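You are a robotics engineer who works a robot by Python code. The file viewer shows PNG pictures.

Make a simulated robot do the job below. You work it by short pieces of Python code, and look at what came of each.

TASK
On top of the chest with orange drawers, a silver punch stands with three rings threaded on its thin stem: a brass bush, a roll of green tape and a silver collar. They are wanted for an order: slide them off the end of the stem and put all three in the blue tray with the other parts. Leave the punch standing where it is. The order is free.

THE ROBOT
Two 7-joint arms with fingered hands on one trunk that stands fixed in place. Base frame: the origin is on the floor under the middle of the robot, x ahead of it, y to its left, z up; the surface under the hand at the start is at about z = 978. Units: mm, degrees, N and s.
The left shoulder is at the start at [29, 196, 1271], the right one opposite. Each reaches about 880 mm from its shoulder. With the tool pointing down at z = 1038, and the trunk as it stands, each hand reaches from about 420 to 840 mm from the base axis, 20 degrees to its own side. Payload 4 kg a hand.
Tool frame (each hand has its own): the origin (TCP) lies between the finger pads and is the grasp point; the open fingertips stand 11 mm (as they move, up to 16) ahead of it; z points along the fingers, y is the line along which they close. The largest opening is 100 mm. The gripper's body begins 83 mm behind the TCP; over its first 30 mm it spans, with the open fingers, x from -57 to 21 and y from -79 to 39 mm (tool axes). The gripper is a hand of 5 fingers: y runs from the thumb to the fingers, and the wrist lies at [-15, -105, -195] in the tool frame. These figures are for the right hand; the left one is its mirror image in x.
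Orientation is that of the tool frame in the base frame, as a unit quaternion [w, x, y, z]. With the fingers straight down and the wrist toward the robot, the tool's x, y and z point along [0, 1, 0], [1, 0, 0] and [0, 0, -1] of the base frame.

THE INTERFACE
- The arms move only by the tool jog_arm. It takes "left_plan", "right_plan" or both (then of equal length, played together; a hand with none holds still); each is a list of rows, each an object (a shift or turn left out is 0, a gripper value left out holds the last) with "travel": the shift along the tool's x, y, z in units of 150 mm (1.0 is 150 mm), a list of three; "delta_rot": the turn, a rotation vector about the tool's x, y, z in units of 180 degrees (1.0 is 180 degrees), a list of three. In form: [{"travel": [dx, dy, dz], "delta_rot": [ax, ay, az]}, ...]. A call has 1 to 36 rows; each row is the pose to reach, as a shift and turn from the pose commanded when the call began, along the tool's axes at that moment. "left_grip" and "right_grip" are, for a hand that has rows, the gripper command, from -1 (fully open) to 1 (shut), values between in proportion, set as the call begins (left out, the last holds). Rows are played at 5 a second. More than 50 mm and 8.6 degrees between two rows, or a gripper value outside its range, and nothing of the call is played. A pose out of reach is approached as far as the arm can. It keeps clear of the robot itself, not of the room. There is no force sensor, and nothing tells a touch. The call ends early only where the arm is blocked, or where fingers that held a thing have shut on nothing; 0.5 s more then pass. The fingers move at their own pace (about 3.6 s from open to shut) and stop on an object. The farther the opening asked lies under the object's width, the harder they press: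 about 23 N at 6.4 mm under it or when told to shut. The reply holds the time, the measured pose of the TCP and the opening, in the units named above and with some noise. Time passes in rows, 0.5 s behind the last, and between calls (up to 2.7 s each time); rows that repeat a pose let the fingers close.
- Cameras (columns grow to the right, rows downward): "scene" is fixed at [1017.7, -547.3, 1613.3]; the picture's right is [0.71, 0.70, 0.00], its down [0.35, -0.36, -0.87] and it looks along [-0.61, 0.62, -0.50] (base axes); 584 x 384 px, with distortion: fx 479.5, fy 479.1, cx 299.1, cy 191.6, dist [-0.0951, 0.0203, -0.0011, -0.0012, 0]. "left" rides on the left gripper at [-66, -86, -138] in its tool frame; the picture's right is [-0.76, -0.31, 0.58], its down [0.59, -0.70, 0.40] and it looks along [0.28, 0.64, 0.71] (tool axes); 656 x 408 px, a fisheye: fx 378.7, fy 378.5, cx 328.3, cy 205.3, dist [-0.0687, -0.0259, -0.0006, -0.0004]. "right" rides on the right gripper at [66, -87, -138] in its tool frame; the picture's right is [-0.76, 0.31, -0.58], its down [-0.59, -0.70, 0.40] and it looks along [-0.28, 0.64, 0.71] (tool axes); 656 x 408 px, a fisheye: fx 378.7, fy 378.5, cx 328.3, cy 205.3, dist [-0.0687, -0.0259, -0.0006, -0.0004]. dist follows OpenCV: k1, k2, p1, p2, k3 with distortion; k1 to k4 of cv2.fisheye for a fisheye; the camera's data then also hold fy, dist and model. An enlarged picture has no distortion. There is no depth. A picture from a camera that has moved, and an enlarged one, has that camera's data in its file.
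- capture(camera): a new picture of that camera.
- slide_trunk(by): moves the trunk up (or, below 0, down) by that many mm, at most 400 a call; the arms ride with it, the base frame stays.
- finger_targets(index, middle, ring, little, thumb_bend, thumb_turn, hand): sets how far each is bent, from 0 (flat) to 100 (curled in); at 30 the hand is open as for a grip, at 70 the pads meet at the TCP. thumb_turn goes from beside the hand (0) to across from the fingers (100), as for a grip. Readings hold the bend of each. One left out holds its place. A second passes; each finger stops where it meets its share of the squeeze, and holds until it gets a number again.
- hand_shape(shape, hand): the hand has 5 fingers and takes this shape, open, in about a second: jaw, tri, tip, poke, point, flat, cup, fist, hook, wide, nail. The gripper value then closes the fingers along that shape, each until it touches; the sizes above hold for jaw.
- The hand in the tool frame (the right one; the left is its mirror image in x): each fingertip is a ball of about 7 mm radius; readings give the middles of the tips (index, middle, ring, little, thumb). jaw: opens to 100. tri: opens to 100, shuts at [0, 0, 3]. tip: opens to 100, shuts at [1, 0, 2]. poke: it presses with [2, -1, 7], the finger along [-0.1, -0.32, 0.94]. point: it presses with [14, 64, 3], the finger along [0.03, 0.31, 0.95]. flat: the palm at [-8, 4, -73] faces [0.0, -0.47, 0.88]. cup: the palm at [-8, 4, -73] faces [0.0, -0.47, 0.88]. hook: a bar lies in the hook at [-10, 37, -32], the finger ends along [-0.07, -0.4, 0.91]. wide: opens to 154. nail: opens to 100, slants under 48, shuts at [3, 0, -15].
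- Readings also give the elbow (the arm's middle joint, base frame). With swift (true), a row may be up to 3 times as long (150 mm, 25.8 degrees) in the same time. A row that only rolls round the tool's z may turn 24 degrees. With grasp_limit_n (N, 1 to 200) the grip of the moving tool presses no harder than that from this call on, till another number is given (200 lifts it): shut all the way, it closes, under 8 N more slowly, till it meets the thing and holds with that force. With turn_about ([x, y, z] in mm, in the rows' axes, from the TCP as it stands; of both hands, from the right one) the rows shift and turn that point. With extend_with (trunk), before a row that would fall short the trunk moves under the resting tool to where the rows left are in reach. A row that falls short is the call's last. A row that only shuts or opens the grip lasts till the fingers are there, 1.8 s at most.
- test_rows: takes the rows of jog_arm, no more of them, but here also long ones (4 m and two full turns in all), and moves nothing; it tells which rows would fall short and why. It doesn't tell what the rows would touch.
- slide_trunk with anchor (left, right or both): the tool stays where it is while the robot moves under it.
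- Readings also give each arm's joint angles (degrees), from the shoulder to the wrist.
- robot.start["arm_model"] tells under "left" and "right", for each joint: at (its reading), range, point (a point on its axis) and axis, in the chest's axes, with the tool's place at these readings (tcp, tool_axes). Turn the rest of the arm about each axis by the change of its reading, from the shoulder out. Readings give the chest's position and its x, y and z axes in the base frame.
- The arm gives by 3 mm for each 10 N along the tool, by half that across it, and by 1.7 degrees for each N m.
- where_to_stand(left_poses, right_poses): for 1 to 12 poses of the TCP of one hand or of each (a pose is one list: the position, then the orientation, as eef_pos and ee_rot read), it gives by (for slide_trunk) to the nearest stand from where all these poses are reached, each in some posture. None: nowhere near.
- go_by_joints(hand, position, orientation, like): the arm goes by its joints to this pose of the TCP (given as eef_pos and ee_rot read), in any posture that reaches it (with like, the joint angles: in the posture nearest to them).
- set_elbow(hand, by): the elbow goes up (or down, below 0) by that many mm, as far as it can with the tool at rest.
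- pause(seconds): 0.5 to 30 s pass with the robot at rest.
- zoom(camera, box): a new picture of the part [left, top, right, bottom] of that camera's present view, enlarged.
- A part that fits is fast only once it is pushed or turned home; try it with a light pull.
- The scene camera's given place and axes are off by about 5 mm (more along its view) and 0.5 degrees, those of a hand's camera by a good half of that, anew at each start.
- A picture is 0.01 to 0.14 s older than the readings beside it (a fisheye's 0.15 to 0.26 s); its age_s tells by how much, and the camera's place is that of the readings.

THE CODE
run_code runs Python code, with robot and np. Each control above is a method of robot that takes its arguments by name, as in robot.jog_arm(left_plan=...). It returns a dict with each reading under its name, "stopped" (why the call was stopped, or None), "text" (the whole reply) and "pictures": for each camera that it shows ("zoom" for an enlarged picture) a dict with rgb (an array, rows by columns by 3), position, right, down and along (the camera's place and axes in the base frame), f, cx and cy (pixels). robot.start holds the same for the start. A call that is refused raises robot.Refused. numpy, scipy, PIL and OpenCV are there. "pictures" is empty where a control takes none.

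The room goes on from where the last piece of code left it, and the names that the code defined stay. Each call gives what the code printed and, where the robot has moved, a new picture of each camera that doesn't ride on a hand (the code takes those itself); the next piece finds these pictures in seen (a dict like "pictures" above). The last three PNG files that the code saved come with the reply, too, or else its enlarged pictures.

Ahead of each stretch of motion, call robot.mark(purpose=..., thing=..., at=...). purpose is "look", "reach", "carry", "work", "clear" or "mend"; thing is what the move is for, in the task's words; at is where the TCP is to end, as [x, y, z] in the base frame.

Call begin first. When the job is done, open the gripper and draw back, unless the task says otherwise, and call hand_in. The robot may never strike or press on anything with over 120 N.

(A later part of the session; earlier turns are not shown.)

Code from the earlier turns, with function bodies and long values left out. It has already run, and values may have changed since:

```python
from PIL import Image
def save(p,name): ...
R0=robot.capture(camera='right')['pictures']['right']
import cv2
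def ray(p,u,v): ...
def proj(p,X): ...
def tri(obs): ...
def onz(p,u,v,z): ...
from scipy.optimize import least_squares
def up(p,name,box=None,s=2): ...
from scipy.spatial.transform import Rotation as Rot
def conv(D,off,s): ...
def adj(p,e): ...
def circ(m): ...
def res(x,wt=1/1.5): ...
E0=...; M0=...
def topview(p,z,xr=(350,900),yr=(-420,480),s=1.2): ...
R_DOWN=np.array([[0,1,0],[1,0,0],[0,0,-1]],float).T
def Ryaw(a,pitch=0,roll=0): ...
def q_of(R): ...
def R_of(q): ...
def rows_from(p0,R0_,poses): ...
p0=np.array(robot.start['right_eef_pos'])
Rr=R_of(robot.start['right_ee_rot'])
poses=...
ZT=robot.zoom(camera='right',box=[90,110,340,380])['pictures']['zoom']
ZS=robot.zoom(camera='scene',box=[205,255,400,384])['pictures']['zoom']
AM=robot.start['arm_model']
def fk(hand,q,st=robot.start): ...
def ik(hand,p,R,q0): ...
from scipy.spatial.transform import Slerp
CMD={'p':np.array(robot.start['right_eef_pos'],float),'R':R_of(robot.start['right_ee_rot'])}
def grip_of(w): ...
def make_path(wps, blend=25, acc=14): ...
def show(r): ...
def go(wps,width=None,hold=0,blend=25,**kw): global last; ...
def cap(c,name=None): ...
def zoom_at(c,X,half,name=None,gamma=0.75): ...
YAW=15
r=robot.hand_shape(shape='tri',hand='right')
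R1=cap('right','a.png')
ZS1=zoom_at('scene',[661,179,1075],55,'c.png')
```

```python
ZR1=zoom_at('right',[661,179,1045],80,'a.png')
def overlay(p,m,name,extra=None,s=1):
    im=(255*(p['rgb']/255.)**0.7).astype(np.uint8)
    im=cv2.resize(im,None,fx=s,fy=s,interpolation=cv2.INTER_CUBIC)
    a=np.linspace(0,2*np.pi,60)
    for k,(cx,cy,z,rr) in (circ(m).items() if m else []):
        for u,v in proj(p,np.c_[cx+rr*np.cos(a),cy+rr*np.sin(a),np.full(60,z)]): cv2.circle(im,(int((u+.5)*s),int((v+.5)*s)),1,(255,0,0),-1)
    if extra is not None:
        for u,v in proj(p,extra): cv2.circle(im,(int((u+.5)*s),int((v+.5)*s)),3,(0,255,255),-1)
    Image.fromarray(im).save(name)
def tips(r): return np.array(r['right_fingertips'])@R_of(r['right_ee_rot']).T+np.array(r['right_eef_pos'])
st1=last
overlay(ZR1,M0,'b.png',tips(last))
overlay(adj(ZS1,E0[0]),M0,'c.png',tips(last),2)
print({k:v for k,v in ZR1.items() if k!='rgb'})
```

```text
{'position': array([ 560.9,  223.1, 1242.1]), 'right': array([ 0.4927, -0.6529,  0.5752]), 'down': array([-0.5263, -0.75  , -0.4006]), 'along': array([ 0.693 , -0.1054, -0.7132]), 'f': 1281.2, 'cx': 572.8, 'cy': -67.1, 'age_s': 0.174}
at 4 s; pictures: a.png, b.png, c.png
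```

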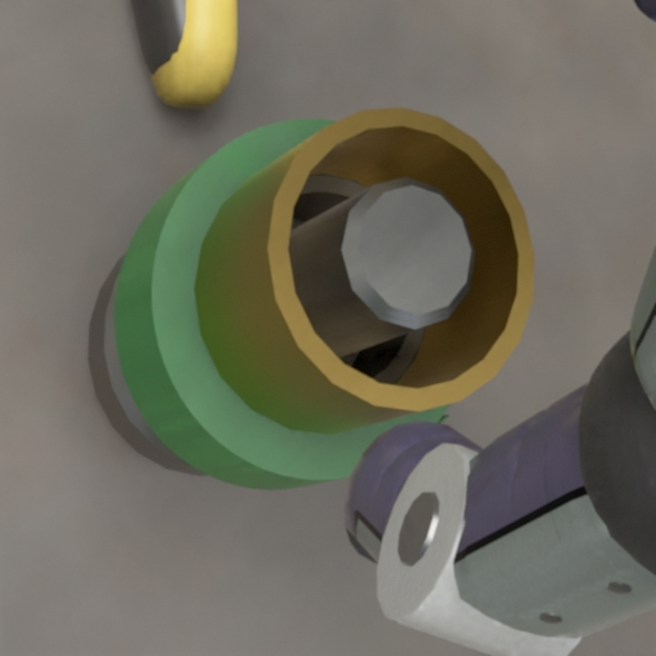

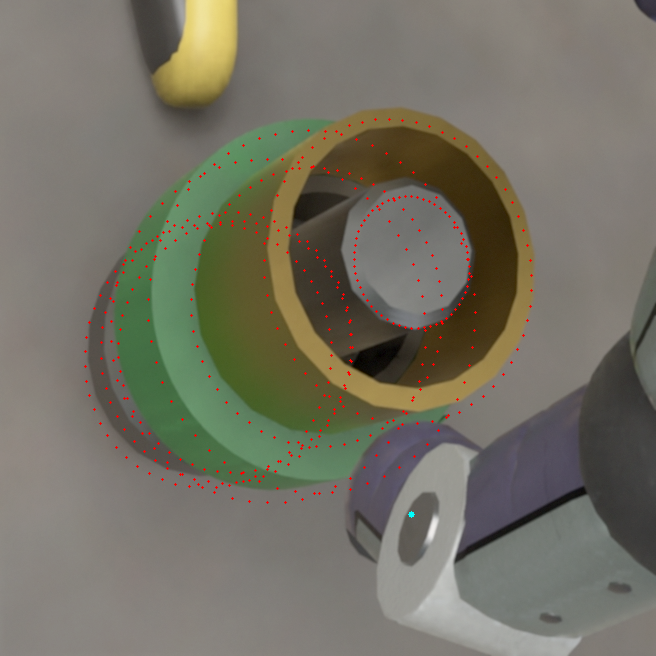

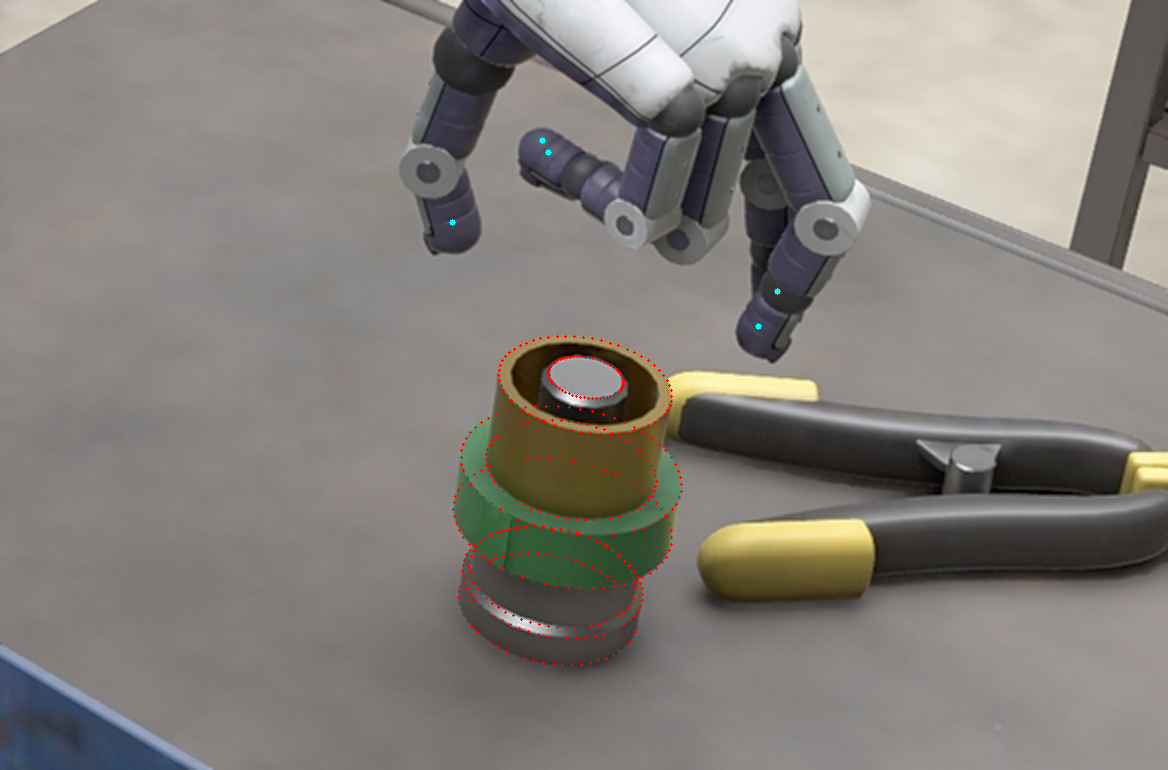

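```python
def sync(r=None):
    r=r or last
    CMD['p']=np.array(r['right_eef_pos'],float)
sync()
M1=dict(M0)
for k in M1:
    if k in('px','bx','gx','cx'):M1[k]=662.4
    if k in('py','by','gy','cy'):M1[k]=180.6
    if k[0]=='z':M1[k]+=0.4
go([([662,180.5,1051],Ryaw(YAW),20)])
ZR2=zoom_at('right',[662,180,1045],100); overlay(ZR2,M1,'a.png',tips(last))
ZS2=zoom_at('scene',[661,179,1050],48); overlay(adj(ZS2,E0[0]),None,'b.png',tips(last),2)
```

```text
rows 4 cmd [ 662.   180.5 1051. ]
time 5.8
stopped None
right_eef_pos [662.2, 179.4, 1048.8]
right_ee_rot [0.0, 0.61, 0.793, 0.001]
right_gripper_width 73.8
right_bend [40.0, 40.0, 93.0, 96.0, 41.0, 99.0]
right_fingertips [[8.9, 44.6, 3.6], [-9.2, 44.2, 4.7], [-23.3, -15.6, -40.3], [-33.4, -15.4, -49.5], [-0.6, -44.6, 3.4]]
right_joint angles [89.4, -9.6, -91.0, 46.5, -118.0, 61.1, -131.4]
right_elbow [361.6, -106.8, 1256.0]
chest position [8.9, -1.0, 1270.4]
at 6 s; pictures: scene, a.png, b.png
```

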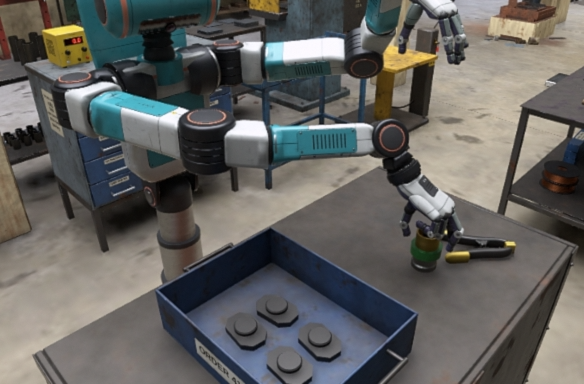

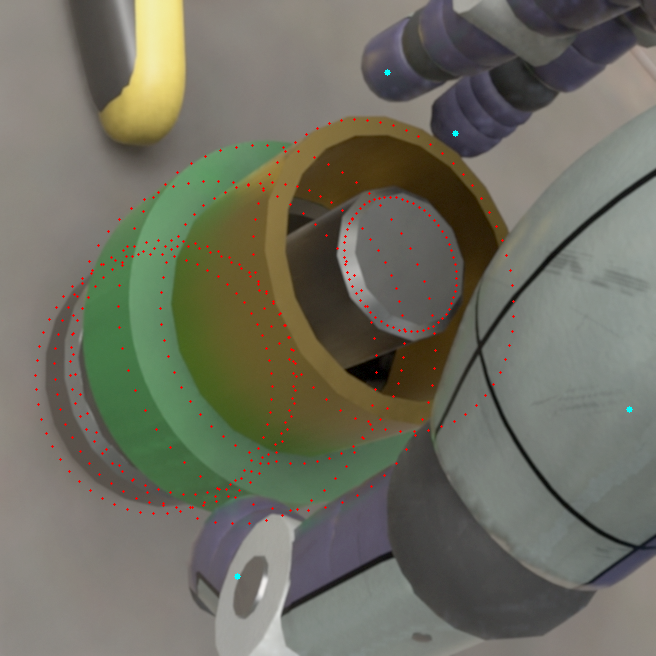

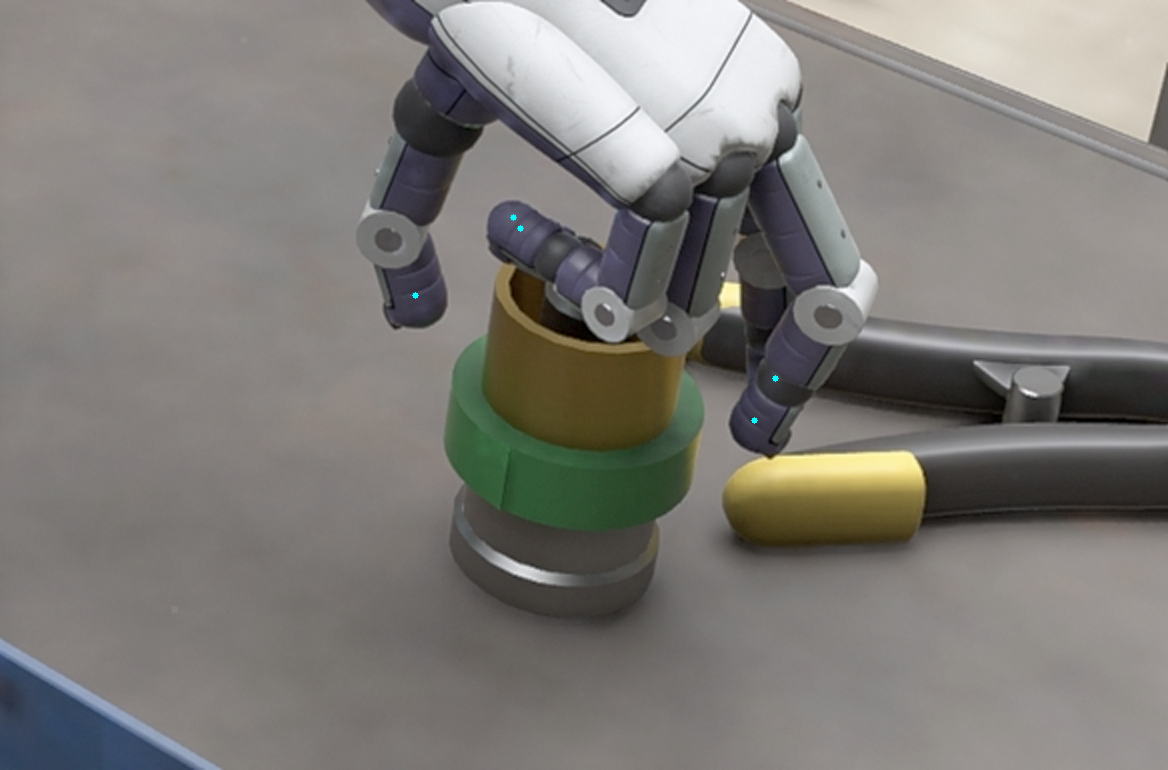

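```python
from scipy.ndimage import map_coordinates,gaussian_filter
st2=last
def edge_pts(p,cs,cyls,rng=12,n=72,thr=3):
    im=np.stack([gaussian_filter(255*(p['rgb'][...,c]/255.)**0.7,1.0) for c in range(3)],-1);out={}
    for k,(cx,cy,z,rr) in cs.items():
        pts=[]
        for a in np.linspace(0,2*np.pi,n,endpoint=False):
            X=np.array([cx+rr*np.cos(a),cy+rr*np.sin(a),z]);d=p['position']-X;d/=np.linalg.norm(d)
            Q=X+np.arange(1.5,150,1)[:,None]*d
            if any(np.any((np.hypot(Q[:,0]-c[0],Q[:,1]-c[1])<c[2]+0.25)&(Q[:,2]>c[3])&(Q[:,2]<c[4])) for c in cyls): continue
            uv=proj(p,[X,[cx+rr*np.cos(a+.01),cy+rr*np.sin(a+.01),z]]);t=uv[1]-uv[0];t/=np.linalg.norm(t);nn=np.array([t[1],-t[0]])
            s=np.arange(-rng,rng+.1,0.5);U=uv[0]+s[:,None]*nn
            if U.min()<1 or U[:,0].max()>im.shape[1]-2 or U[:,1].max()>im.shape[0]-2: continue
            prof=np.stack([map_coordinates(im[...,c],[U[:,1],U[:,0]],order=1) for c in range(3)],1)
            g=np.linalg.norm(np.gradient(prof,0.5,axis=0),axis=1);i=g.argmax()
            if g[i]>thr and 0<i<len(s)-1: pts.append(U[i])
        out[k]=np.array(pts)
    return out
def cyls_of(m,which='bgcps'):
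    d={'b':(m['bx'],m['by'],m['rb'],m['zgt'],m['zbt']),'g':(m['gx'],m['gy'],m['rg'],m['zgb'],m['zgt']),'c':(m['cx'],m['cy'],m['rc'],m['zcb'],m['zgb']),'p':(m['px'],m['py'],m['rp'],m['zt'],m['zpc']),'s':(m['px'],m['py'],12,m['zt'],m['zst']-1)}
    return [d[k] for k in which]
def shifted(m,d):
    m=dict(m)
    for k in m:
        if k in('px','bx','gx','cx'):m[k]+=d[0]
        elif k in('py','by','gy','cy'):m[k]+=d[1]
        elif k[0]=='z':m[k]+=d[2]
    return m
def fit_shift(p,m,keys,which,fixz=False,rng=12):
    d=np.zeros(3)
    for rg in (rng,5):
        mm=shifted(m,d);cs={k:v for k,v in circ(mm).items() if k in keys};E=edge_pts(p,cs,cyls_of(mm,which),rg)
        def f(d):
            cs=circ(shifted(m,d));r=[d[2]*(100 if fixz else 0.01)]
            for k,pts in E.items():
                for u,v in pts:
                    X=onz(p,u,v,cs[k][2]);r.append(np.hypot(X[0]-cs[k][0],X[1]-cs[k][1])-cs[k][3])
            return r
        s=least_squares(f,d,loss='cauchy',f_scale=0.25);d=s.x
    return d,np.median(np.abs(s.fun)),len(s.fun)
for p in (ZR1,ZR2):
    for fz in (False,True): print(fz,fit_shift(p,M1,['bt','bb','gt','gb','pb'],'bgcps',fz))
d,_,_=fit_shift(ZR2,M1,['bt','bb','gt','gb','pb'],'bgcps')
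overlay(ZR2,shifted(M1,d),'a.png',tips(last),2)
```

```text
False (array([ 0.92762397, -0.17996633,  0.17613647]), np.float64(0.07894948423390602), 175)
True (array([ 9.95460043e-01, -2.22035487e-01,  3.43030618e-05]), np.float64(0.08565370752610235), 174)
False (array([ 1.91303544, -0.52116816,  0.27949243]), np.float64(0.09901694033454334), 157)
True (array([ 2.05965935e+00, -5.41793817e-01,  7.05092212e-05]), np.float64(0.1045535302212599), 157)
at 6 s; pictures: a.png
```

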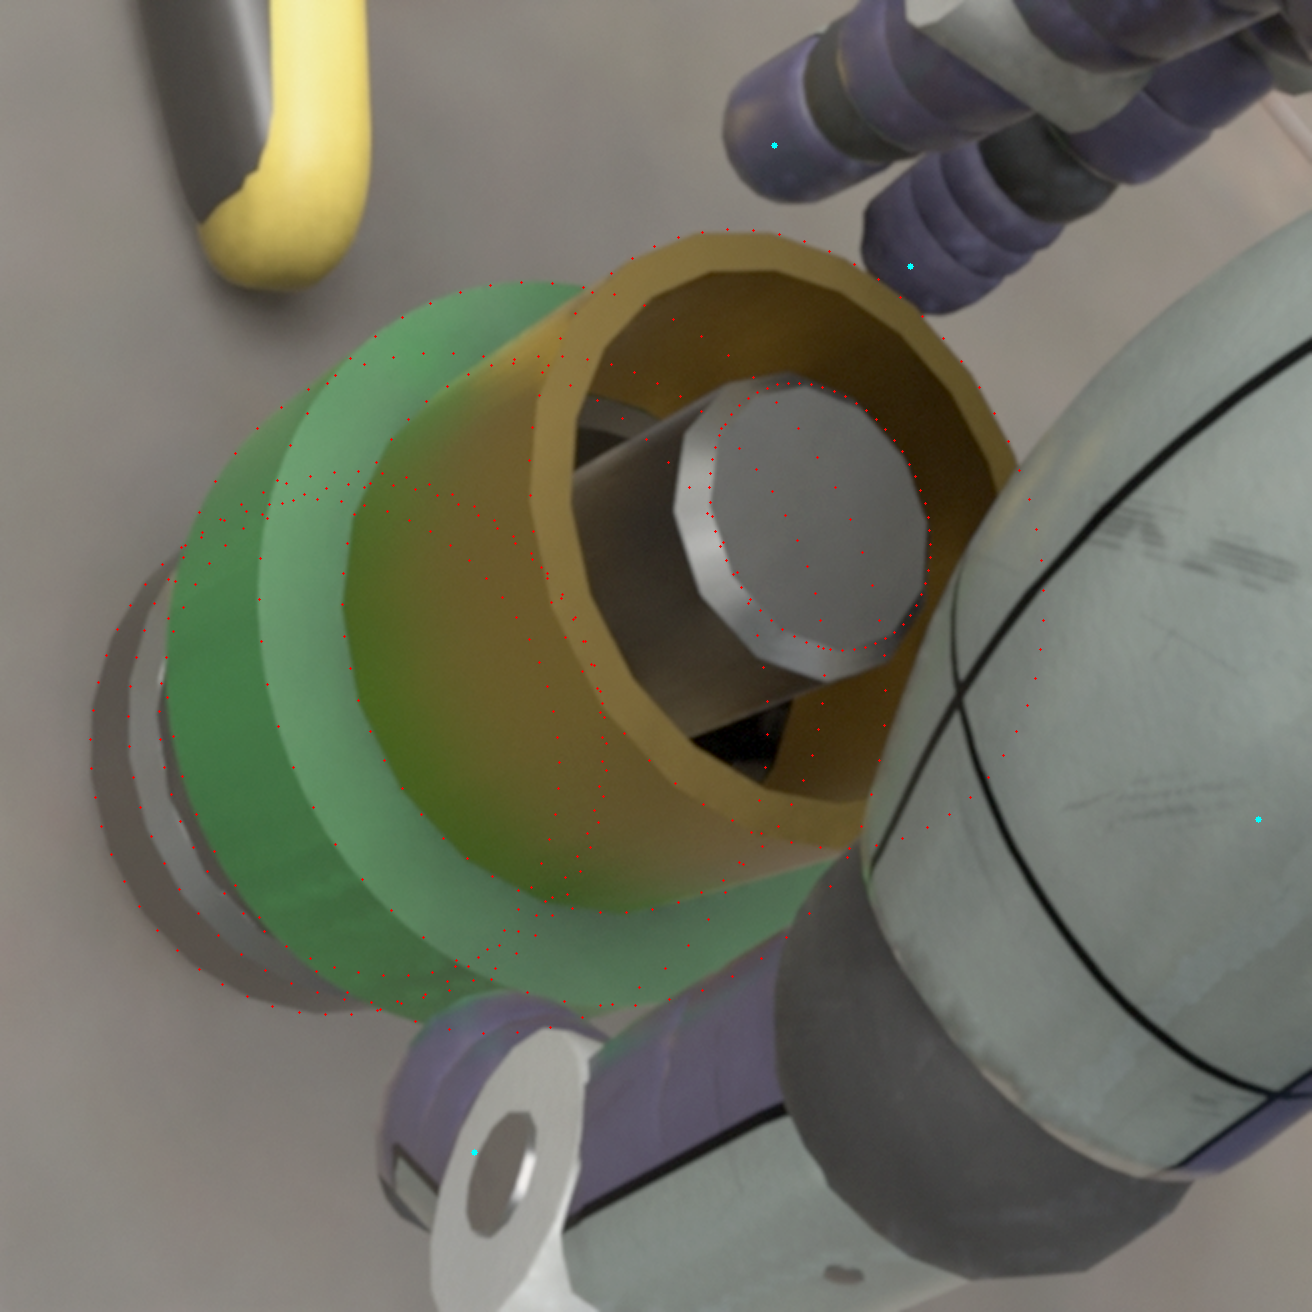

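```python
sync()
M2=shifted(M1,[1.4,0,0])
go([([663.2,180.4,1049.5],Ryaw(YAW),20)],width=0,hold=4,grasp_limit_n=12)
ZR3=zoom_at('right',[662,180,1045],100); overlay(ZR3,None,'a.png',tips(last))
ZS3=zoom_at('scene',[661,179,1050],48); overlay(adj(ZS3,E0[0]),None,'b.png',tips(last),2)
```

```text
rows 5 cmd [ 663.2  180.4 1049.5]
time 7.2
stopped None
right_eef_pos [661.9, 179.8, 1049.4]
right_ee_rot [0.0, 0.61, 0.793, 0.001]
right_gripper_width 45.7
right_bend [53.0, 55.0, 93.0, 96.0, 49.0, 100.0]
right_fingertips [[9.4, 28.0, 3.8], [-8.9, 26.0, 4.2], [-23.3, -15.6, -40.3], [-33.4, -15.4, -49.5], [-0.4, -32.9, 3.0]]
right_joint angles [89.5, -9.8, -90.9, 46.1, -117.9, 61.1, -131.7]
right_elbow [362.0, -107.7, 1258.0]
chest position [8.8, -1.1, 1270.4]
at 7 s; pictures: scene, a.png, b.png
```

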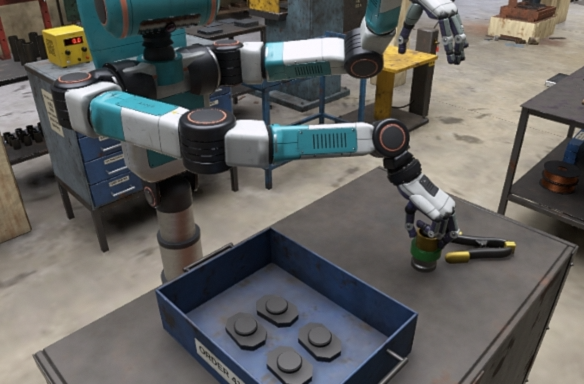

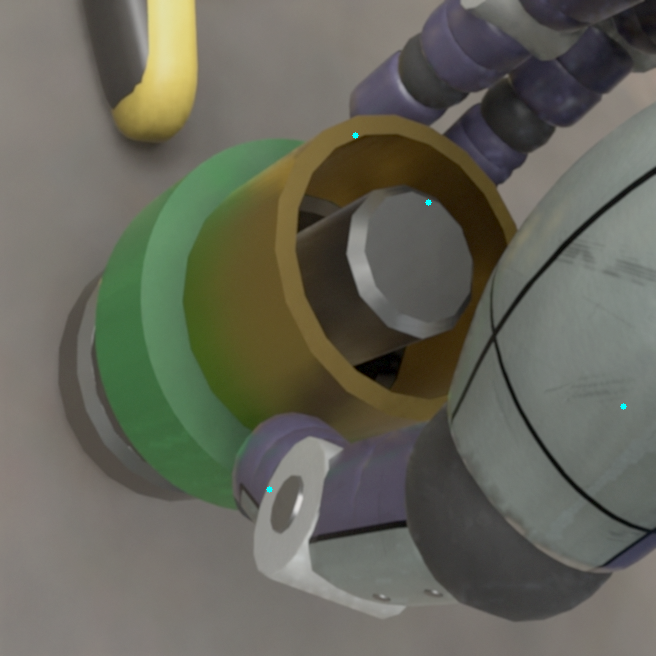

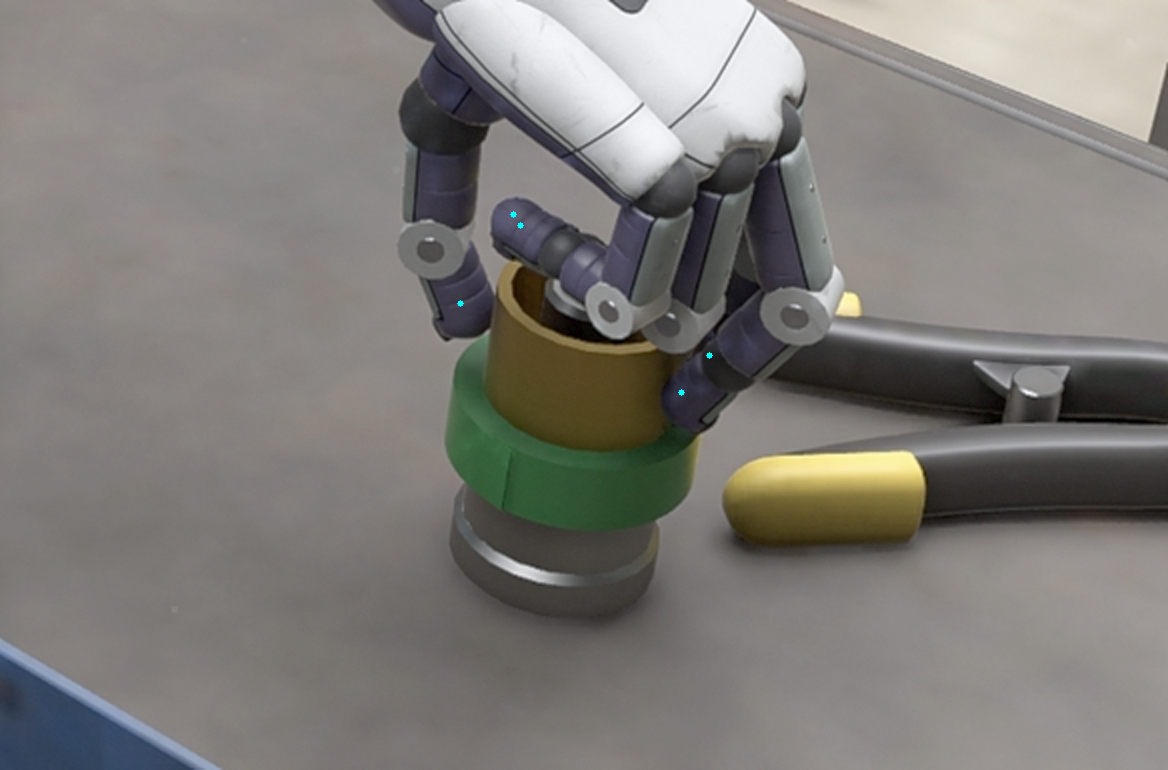

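```python
st3=last
d,e,n=fit_shift(ZR3,M1,['bt','bb'],'bgcps',True);print('bush',d,e,n)
d2,e,n=fit_shift(ZR3,M1,['gt','gb','pb'],'bgcps',True);print('rest',d2,e,n)
Rm=R_of(last['right_ee_rot']);print('cam in tool',Rm.T@(ZR3['position']-last['right_eef_pos']))
print('bush in tool (hand cam)',Rm.T@(np.array([M1['bx']+d[0],M1['by']+d[1],M1['zgt']])-last['right_eef_pos']))
for p,s in ((ZR1,st1),(ZR2,st2),(R0,robot.start)): print(R_of(s['right_ee_rot']).T@(p['position']-s['right_eef_pos']))
q=adj(ZS3,E0[0])
print('scene bush',fit_shift(q,M0,['bt','bb'],'bgcps',True,6),'rest',fit_shift(q,M0,['gt','gb','pb'],'bgcps',True,6))
for P,s,pts in ((ZS3,st3,{1:(688,403),4:(465,310)}),(ZS2,st2,{1:(759,426),4:(416,301)}),(ZS1,st1,{1:(763,333),4:(454,228)})):
    q=adj(P,E0[0])
    for i,(u,v) in pts.items():
        o,dd=ray(q,u/2-.5,v/2-.5);X=tips(s)[i];e=o+dd*((X-o)@dd)-X;print(i,e.round(1))
up(ZS3,'a.png',(180,100,400,260),5)
```

```text
bush [ 7.83070766e-01 -6.33174676e-01 -1.56097169e-05] 0.23725520883409068 28
rest [-4.12433913e-01 -3.16849212e-01  9.07270994e-07] 0.3226184232968379 26
cam in tool [  64.46061042  -84.52120645 -141.25563834]
bush in tool (hand cam) [-0.19141062  1.25233286 19.31398075]
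[  65.98866277  -86.3947384  -138.9567399 ]
[  65.2038983   -85.77493221 -139.25671492]
[  66.1         -86.8939954  -139.15474682]
scene bush (array([3.17967457e-01, 5.28850413e-01, 4.35370059e-06]), np.float64(0.3456544423765848), 76) rest (array([9.04310509e-02, 9.05321932e-02, 5.89661408e-06]), np.float64(0.21045223304652794), 102)
1 [ 2.3 -0.3 -1.8]
4 [ 1.5 -0.1 -1.2]
1 [ 1.4 -0.2 -1. ]
4 [ 0.7 -0.6 -1.2]
1 [ 1.5 -0.2 -1.3]
4 [ 0.8 -0.5 -1.4]
at 7 s; pictures: a.png
```

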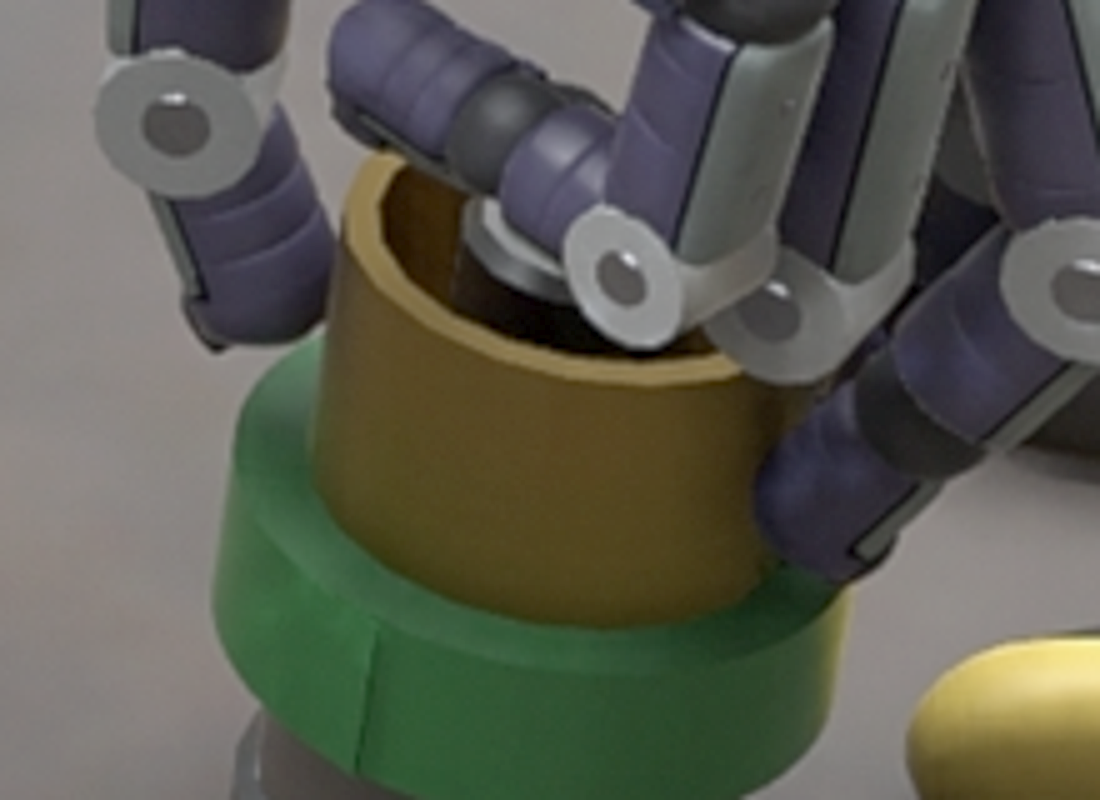

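```python
_R=R_of(robot.start['right_ee_rot'])
CAM_T=_R.T@(R0['position']-robot.start['right_eef_pos']);CAM_R=_R.T@np.c_[R0['right'],R0['down'],R0['along']]
def tcp_cam(p):
    R=Rot.from_matrix(np.c_[p['right'],p['down'],p['along']]@CAM_R.T).as_matrix();return p['position']-R@CAM_T,R
for p in (R1,ZR1,ZR2,ZR3,cap('right')):
    t,R=tcp_cam(p);print(t.round(1),np.degrees(Rot.from_matrix(Ryaw(YAW).T@R).as_rotvec()).round(2))
ZR3b=zoom_at('right',[662,180,1045],100)
for p in (ZR3,ZR3b): print(fit_shift(p,M2,['bt','bb'],'bgcps',True,20),fit_shift(p,M2,['gt','gb','pb'],'bgcps',True,20))
overlay(ZR3b,M2,'a.png')
```

```text
[ 661.7  182.  1102.7] [0.05 0.13 0.03]
[ 661.7  182.  1102.7] [0.05 0.13 0.03]
[ 663.1  179.1 1048.5] [ 0.1   0.13 -0.01]
[ 664.5  179.1 1051.3] [-0.02  0.15  0.04]
[ 664.5  179.1 1051.3] [-0.02  0.15  0.04]
(array([ 2.16682973e+00, -1.52717371e+00,  8.45227361e-05]), np.float64(0.19557226857189036), 73) (array([ 1.75104231e+00, -1.31217486e+00,  1.96851854e-05]), np.float64(0.08597936882725854), 76)
(array([ 2.16146703e+00, -1.55293277e+00,  8.55445949e-05]), np.float64(0.18939851407664676), 74) (array([ 1.74185518e+00, -1.31058990e+00,  2.00020223e-05]), np.float64(0.08322368734233265), 76)
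at 7 s; pictures: a.png
```

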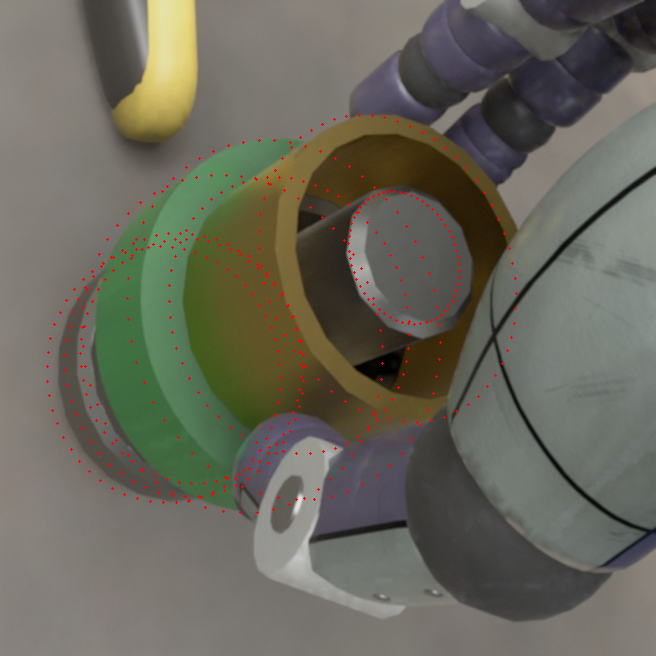

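```python
robot.mark(purpose='carry',thing='brass bush',at=[697,-69,1002])
c=CMD['p'].copy()
go([([c[0],c[1],1090],Ryaw(YAW),14),([c[0],c[1],1118],Ryaw(YAW),30),([697,-69,1118],Ryaw(0),45),([697,-69,1095],Ryaw(0),25)])
R4=cap('right','a.png');st4=last
ZS4=zoom_at('scene',[690,-69,1060],85,'b.png')
Image.fromarray(topview(R4,991,(480,820),(-220,40),2.5)).save('c.png')
print(tcp_cam(R4)[0])
```

```text
rows 13 cmd [ 697.  -69. 1095.]
time 10.3
stopped None
right_eef_pos [695.7, -69.4, 1095.0]
right_ee_rot [-0.001, 0.706, 0.708, -0.001]
right_gripper_width 37.9
right_bend [55.0, 56.0, 100.0, 100.0, 54.0, 100.0]
right_fingertips [[9.5, 24.8, 4.3], [-7.6, 23.3, 4.8], [-23.2, -19.8, -54.1], [-32.4, -17.4, -61.7], [-0.6, -30.9, 3.9]]
right_joint angles [93.3, 23.1, -89.4, 71.7, -118.1, 67.9, -126.2]
right_elbow [356.9, -301.7, 1283.9]
chest position [11.2, -0.6, 1270.9]
[ 694.65612302  -70.52011277 1095.22135904]
at 10 s; pictures: scene, a.png, b.png, c.png
```

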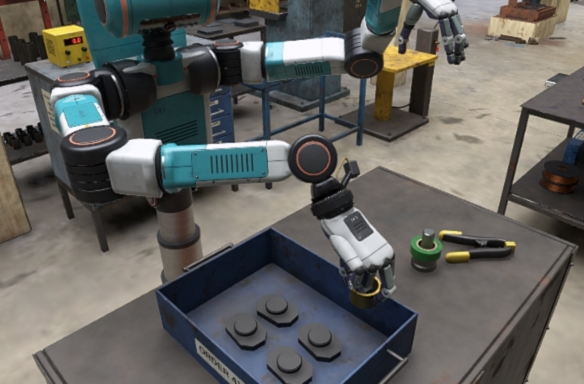

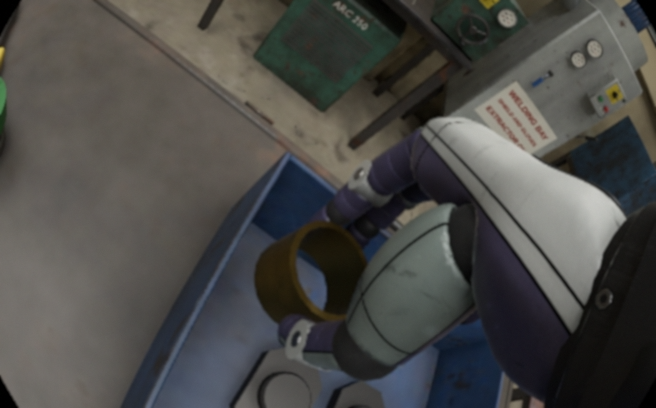

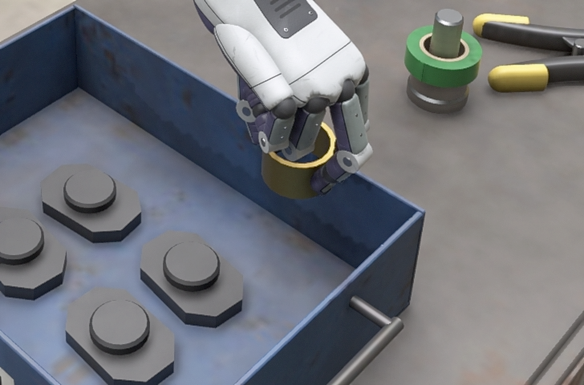

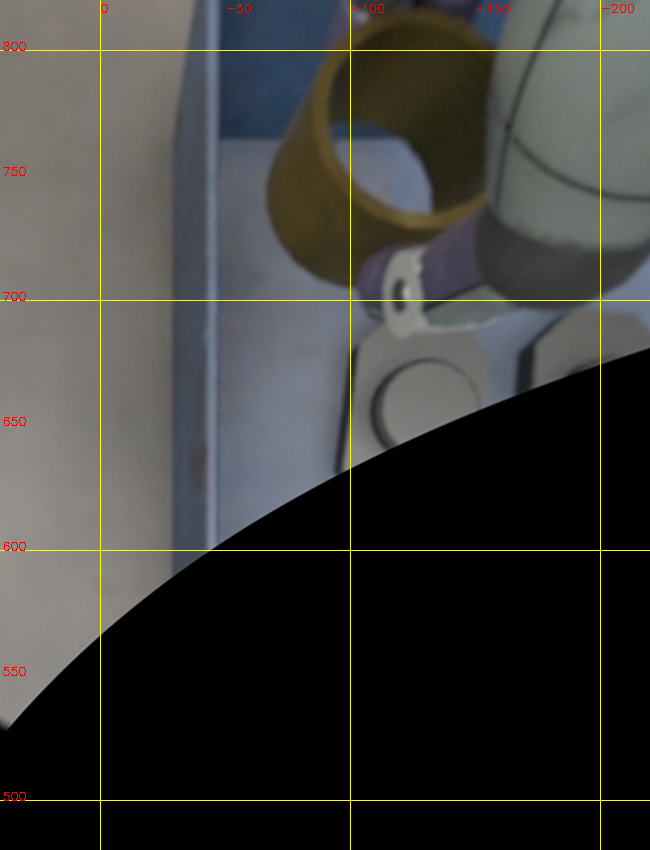

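```python
ZR4=zoom_at('right',[696,-69,1090],90); overlay(ZR4,None,'a.png',tips(last),2)
ZS4b=zoom_at('scene',[696,-69,1095],36); overlay(adj(ZS4b,E0[0]),None,'b.png',tips(last),2)
ZL4=zoom_at('left',[696,-69,1095],45); overlay(adj(ZL4,E0[2]),None,'c.png',tips(last),2)
```

```text
at 10 s; pictures: a.png, b.png, c.png
```

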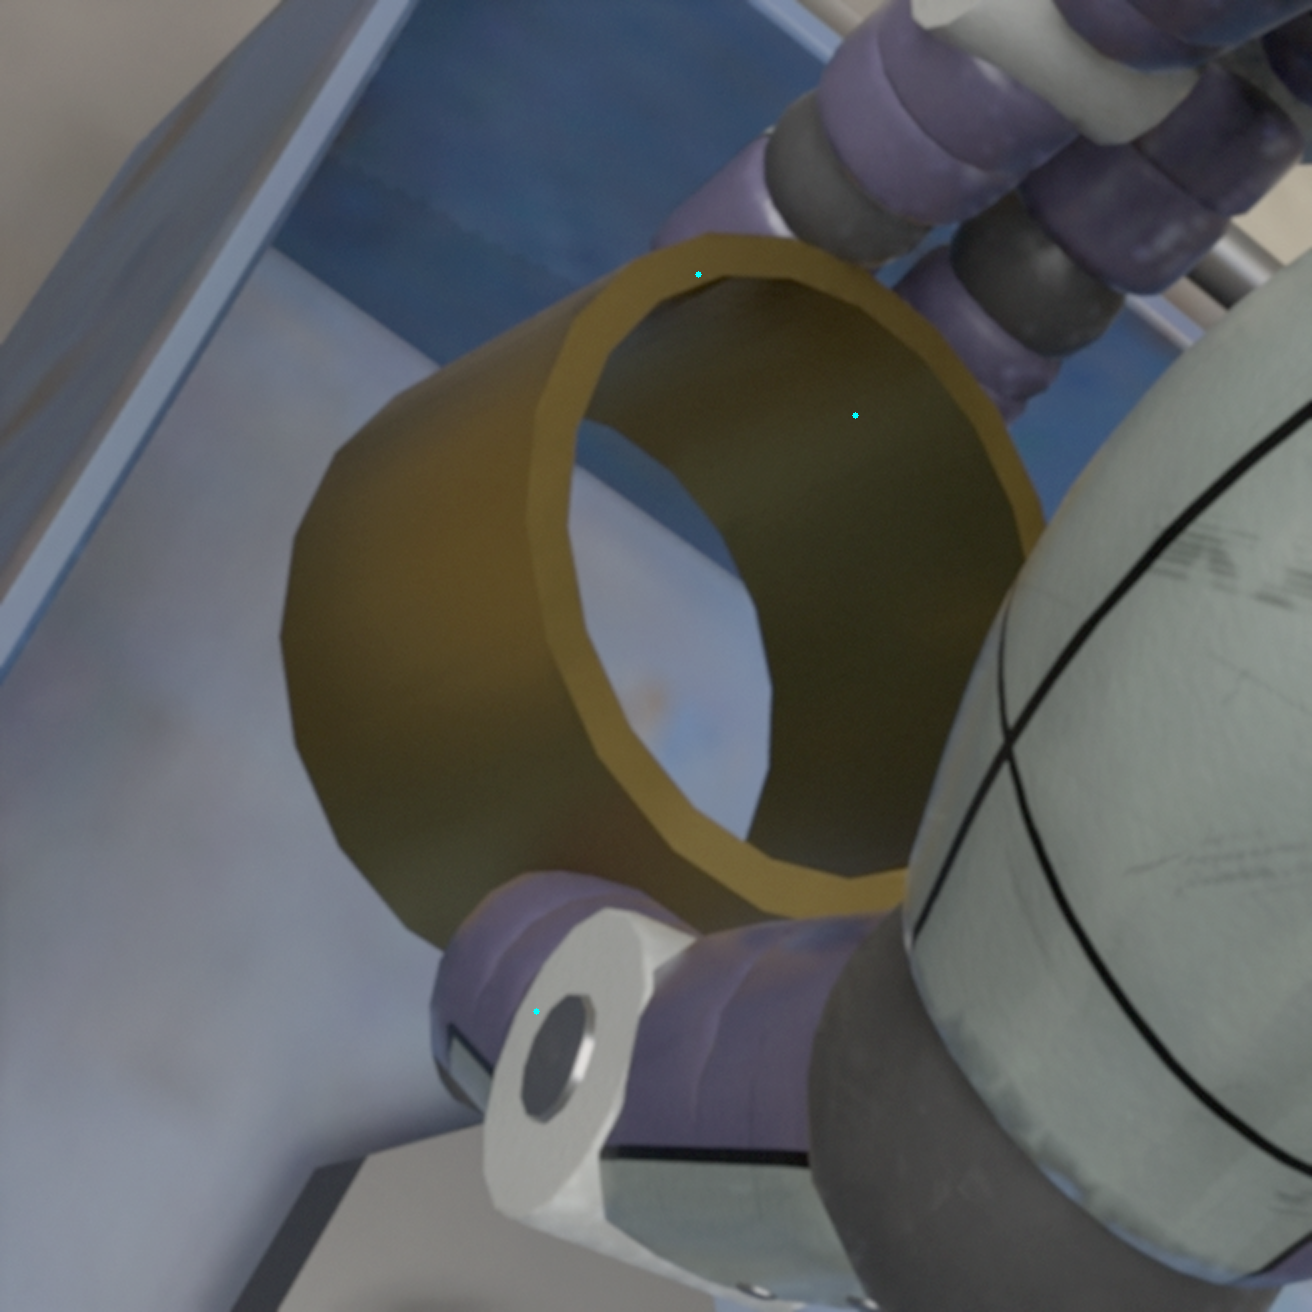

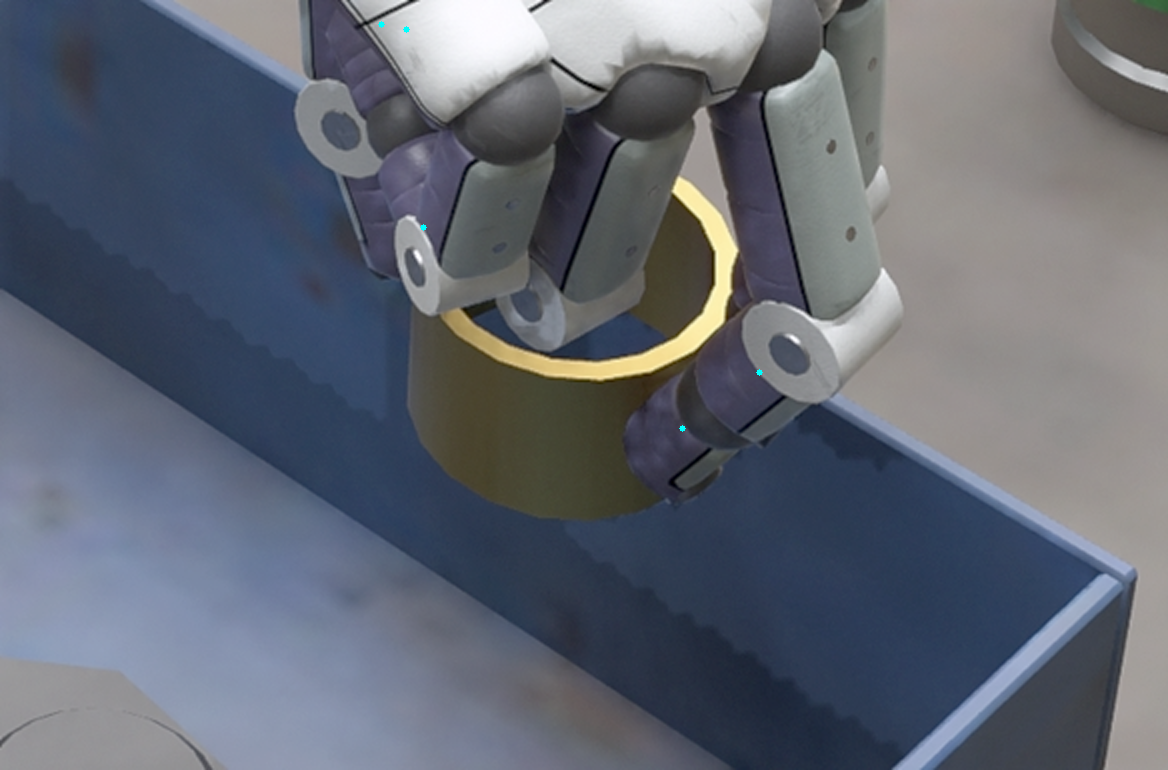

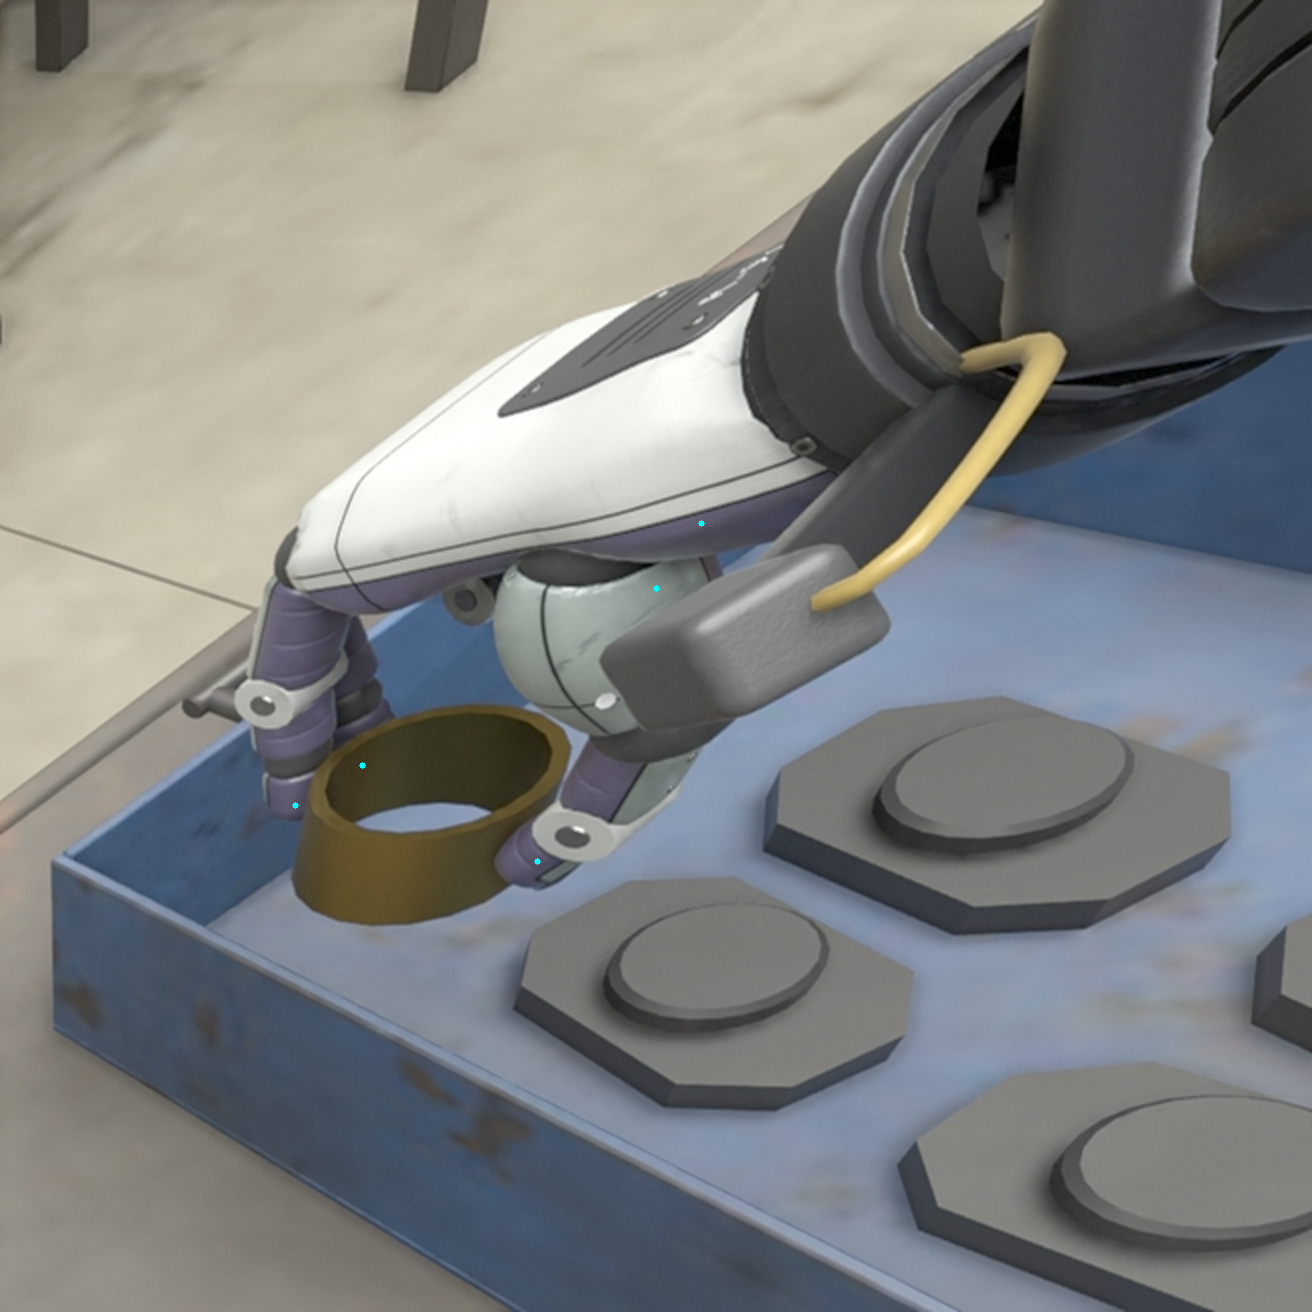

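```python
def fit_ring_tool(p,top,bot,r,h,s=2):
    t,R=tcp_cam(p)
    def f(x):
        n=Rot.from_rotvec([x[3],x[4],0]).apply([0,0,1]);out=[]
        for pts,off in ((top,-h/2),(bot,h/2)):
            c=x[:3]+n*off
            for u,v in pts:
                o,d=ray(p,u/s-.5,v/s-.5);o=R.T@(o-t);d=R.T@d
                X=o+d*((c-o)@n)/(d@n);out.append(np.linalg.norm(X-c)-r)
        return out
    s_=least_squares(f,[0,0,4,0,0]);return s_.x[:3].round(1),np.degrees(s_.x[3:]).round(1),np.abs(s_.fun).max().round(2)
print(fit_ring_tool(ZR4,[(527,520),(536,405),(572,318),(635,258),(706,234),(792,238),(875,272),(950,338),(1008,430),(548,640),(598,755),(672,848),(765,910)],[(335,455),(294,540),(281,637),(296,745),(340,845),(408,925)],24,30))
La4=adj(ZL4,E0[2]);Sa4=adj(ZS4,E0[0])
print('floor corner',tri([(La4,205/2,926/2),(ZR4,272/2,248/2),(adj(ZT,E0[1]),423,106)]))
print('outer bottom corner',tri([(La4,54/2,1028/2),(ZR4,135/2,152/2),(Sa4,410,305)]))
print('part bottom',tri([(La4,514/2,1008/2),(ZR4,315/2,1168/2)]))
print('part top',tri([(La4,522/2,987/2),(ZR4,366/2,1157/2),(Sa4,242,276)]))
```

```text
(array([0.8, 0.8, 5.5]), array([1.6, 4.3]), np.float64(0.27))
floor corner (array([ 722.66280779,  -39.61791557, 1050.57213227]), [array([-3.2,  2.5, -3.3]), array([-2.3, -1.9, -1.1]), array([ 5.5, -0.6,  4.5])])
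outer bottom corner (array([772.07364888, -31.66717289, 976.77070836]), [array([0.2, 0. , 0.1]), array([-0.6, -0.5, -0.3]), array([0.4, 0.5, 0.2])])
part bottom (array([ 681.59792487, -104.11359317,  981.15047102]), [array([0.6, 0.3, 0. ]), array([-0.6, -0.3, -0. ])])
part top (array([ 680.95785097, -104.51843251,  992.0809293 ]), [array([ 0.1, -0.3,  0.3]), array([-1.3, -0.5, -0.2]), array([ 1.2,  0.8, -0.1])])
at 10 s; pictures: none, as the robot has not moved
```

```python
go([([698,-69.5,1018],Ryaw(0),30),([698,-69.5,1001],Ryaw(0),8)])
ZR5=zoom_at('right',[696,-69,1000],110,'a.png')
ZS5=zoom_at('scene',[696,-69,1030],60,'b.png')
print(tcp_cam(ZR5)[0])
```

```text
rows 7 cmd [ 698.   -69.5 1001. ]
time 11.9
stopped None
right_eef_pos [696.3, -69.8, 1002.9]
right_ee_rot [0.002, 0.705, 0.709, 0.0]
right_gripper_width 37.9
right_bend [56.0, 57.0, 100.0, 100.0, 55.0, 100.0]
right_fingertips [[9.5, 24.8, 4.3], [-9.0, 23.7, 3.5], [-23.2, -19.8, -54.1], [-32.4, -17.4, -61.7], [-0.6, -30.9, 3.9]]
right_joint angles [85.8, 22.1, -92.7, 69.4, -124.3, 60.2, -122.6]
right_elbow [360.0, -296.7, 1237.0]
chest position [8.9, 0.0, 1272.1]
[ 698.04880579  -70.47273228 1001.85447133]
at 12 s; pictures: scene, a.png, b.png
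```

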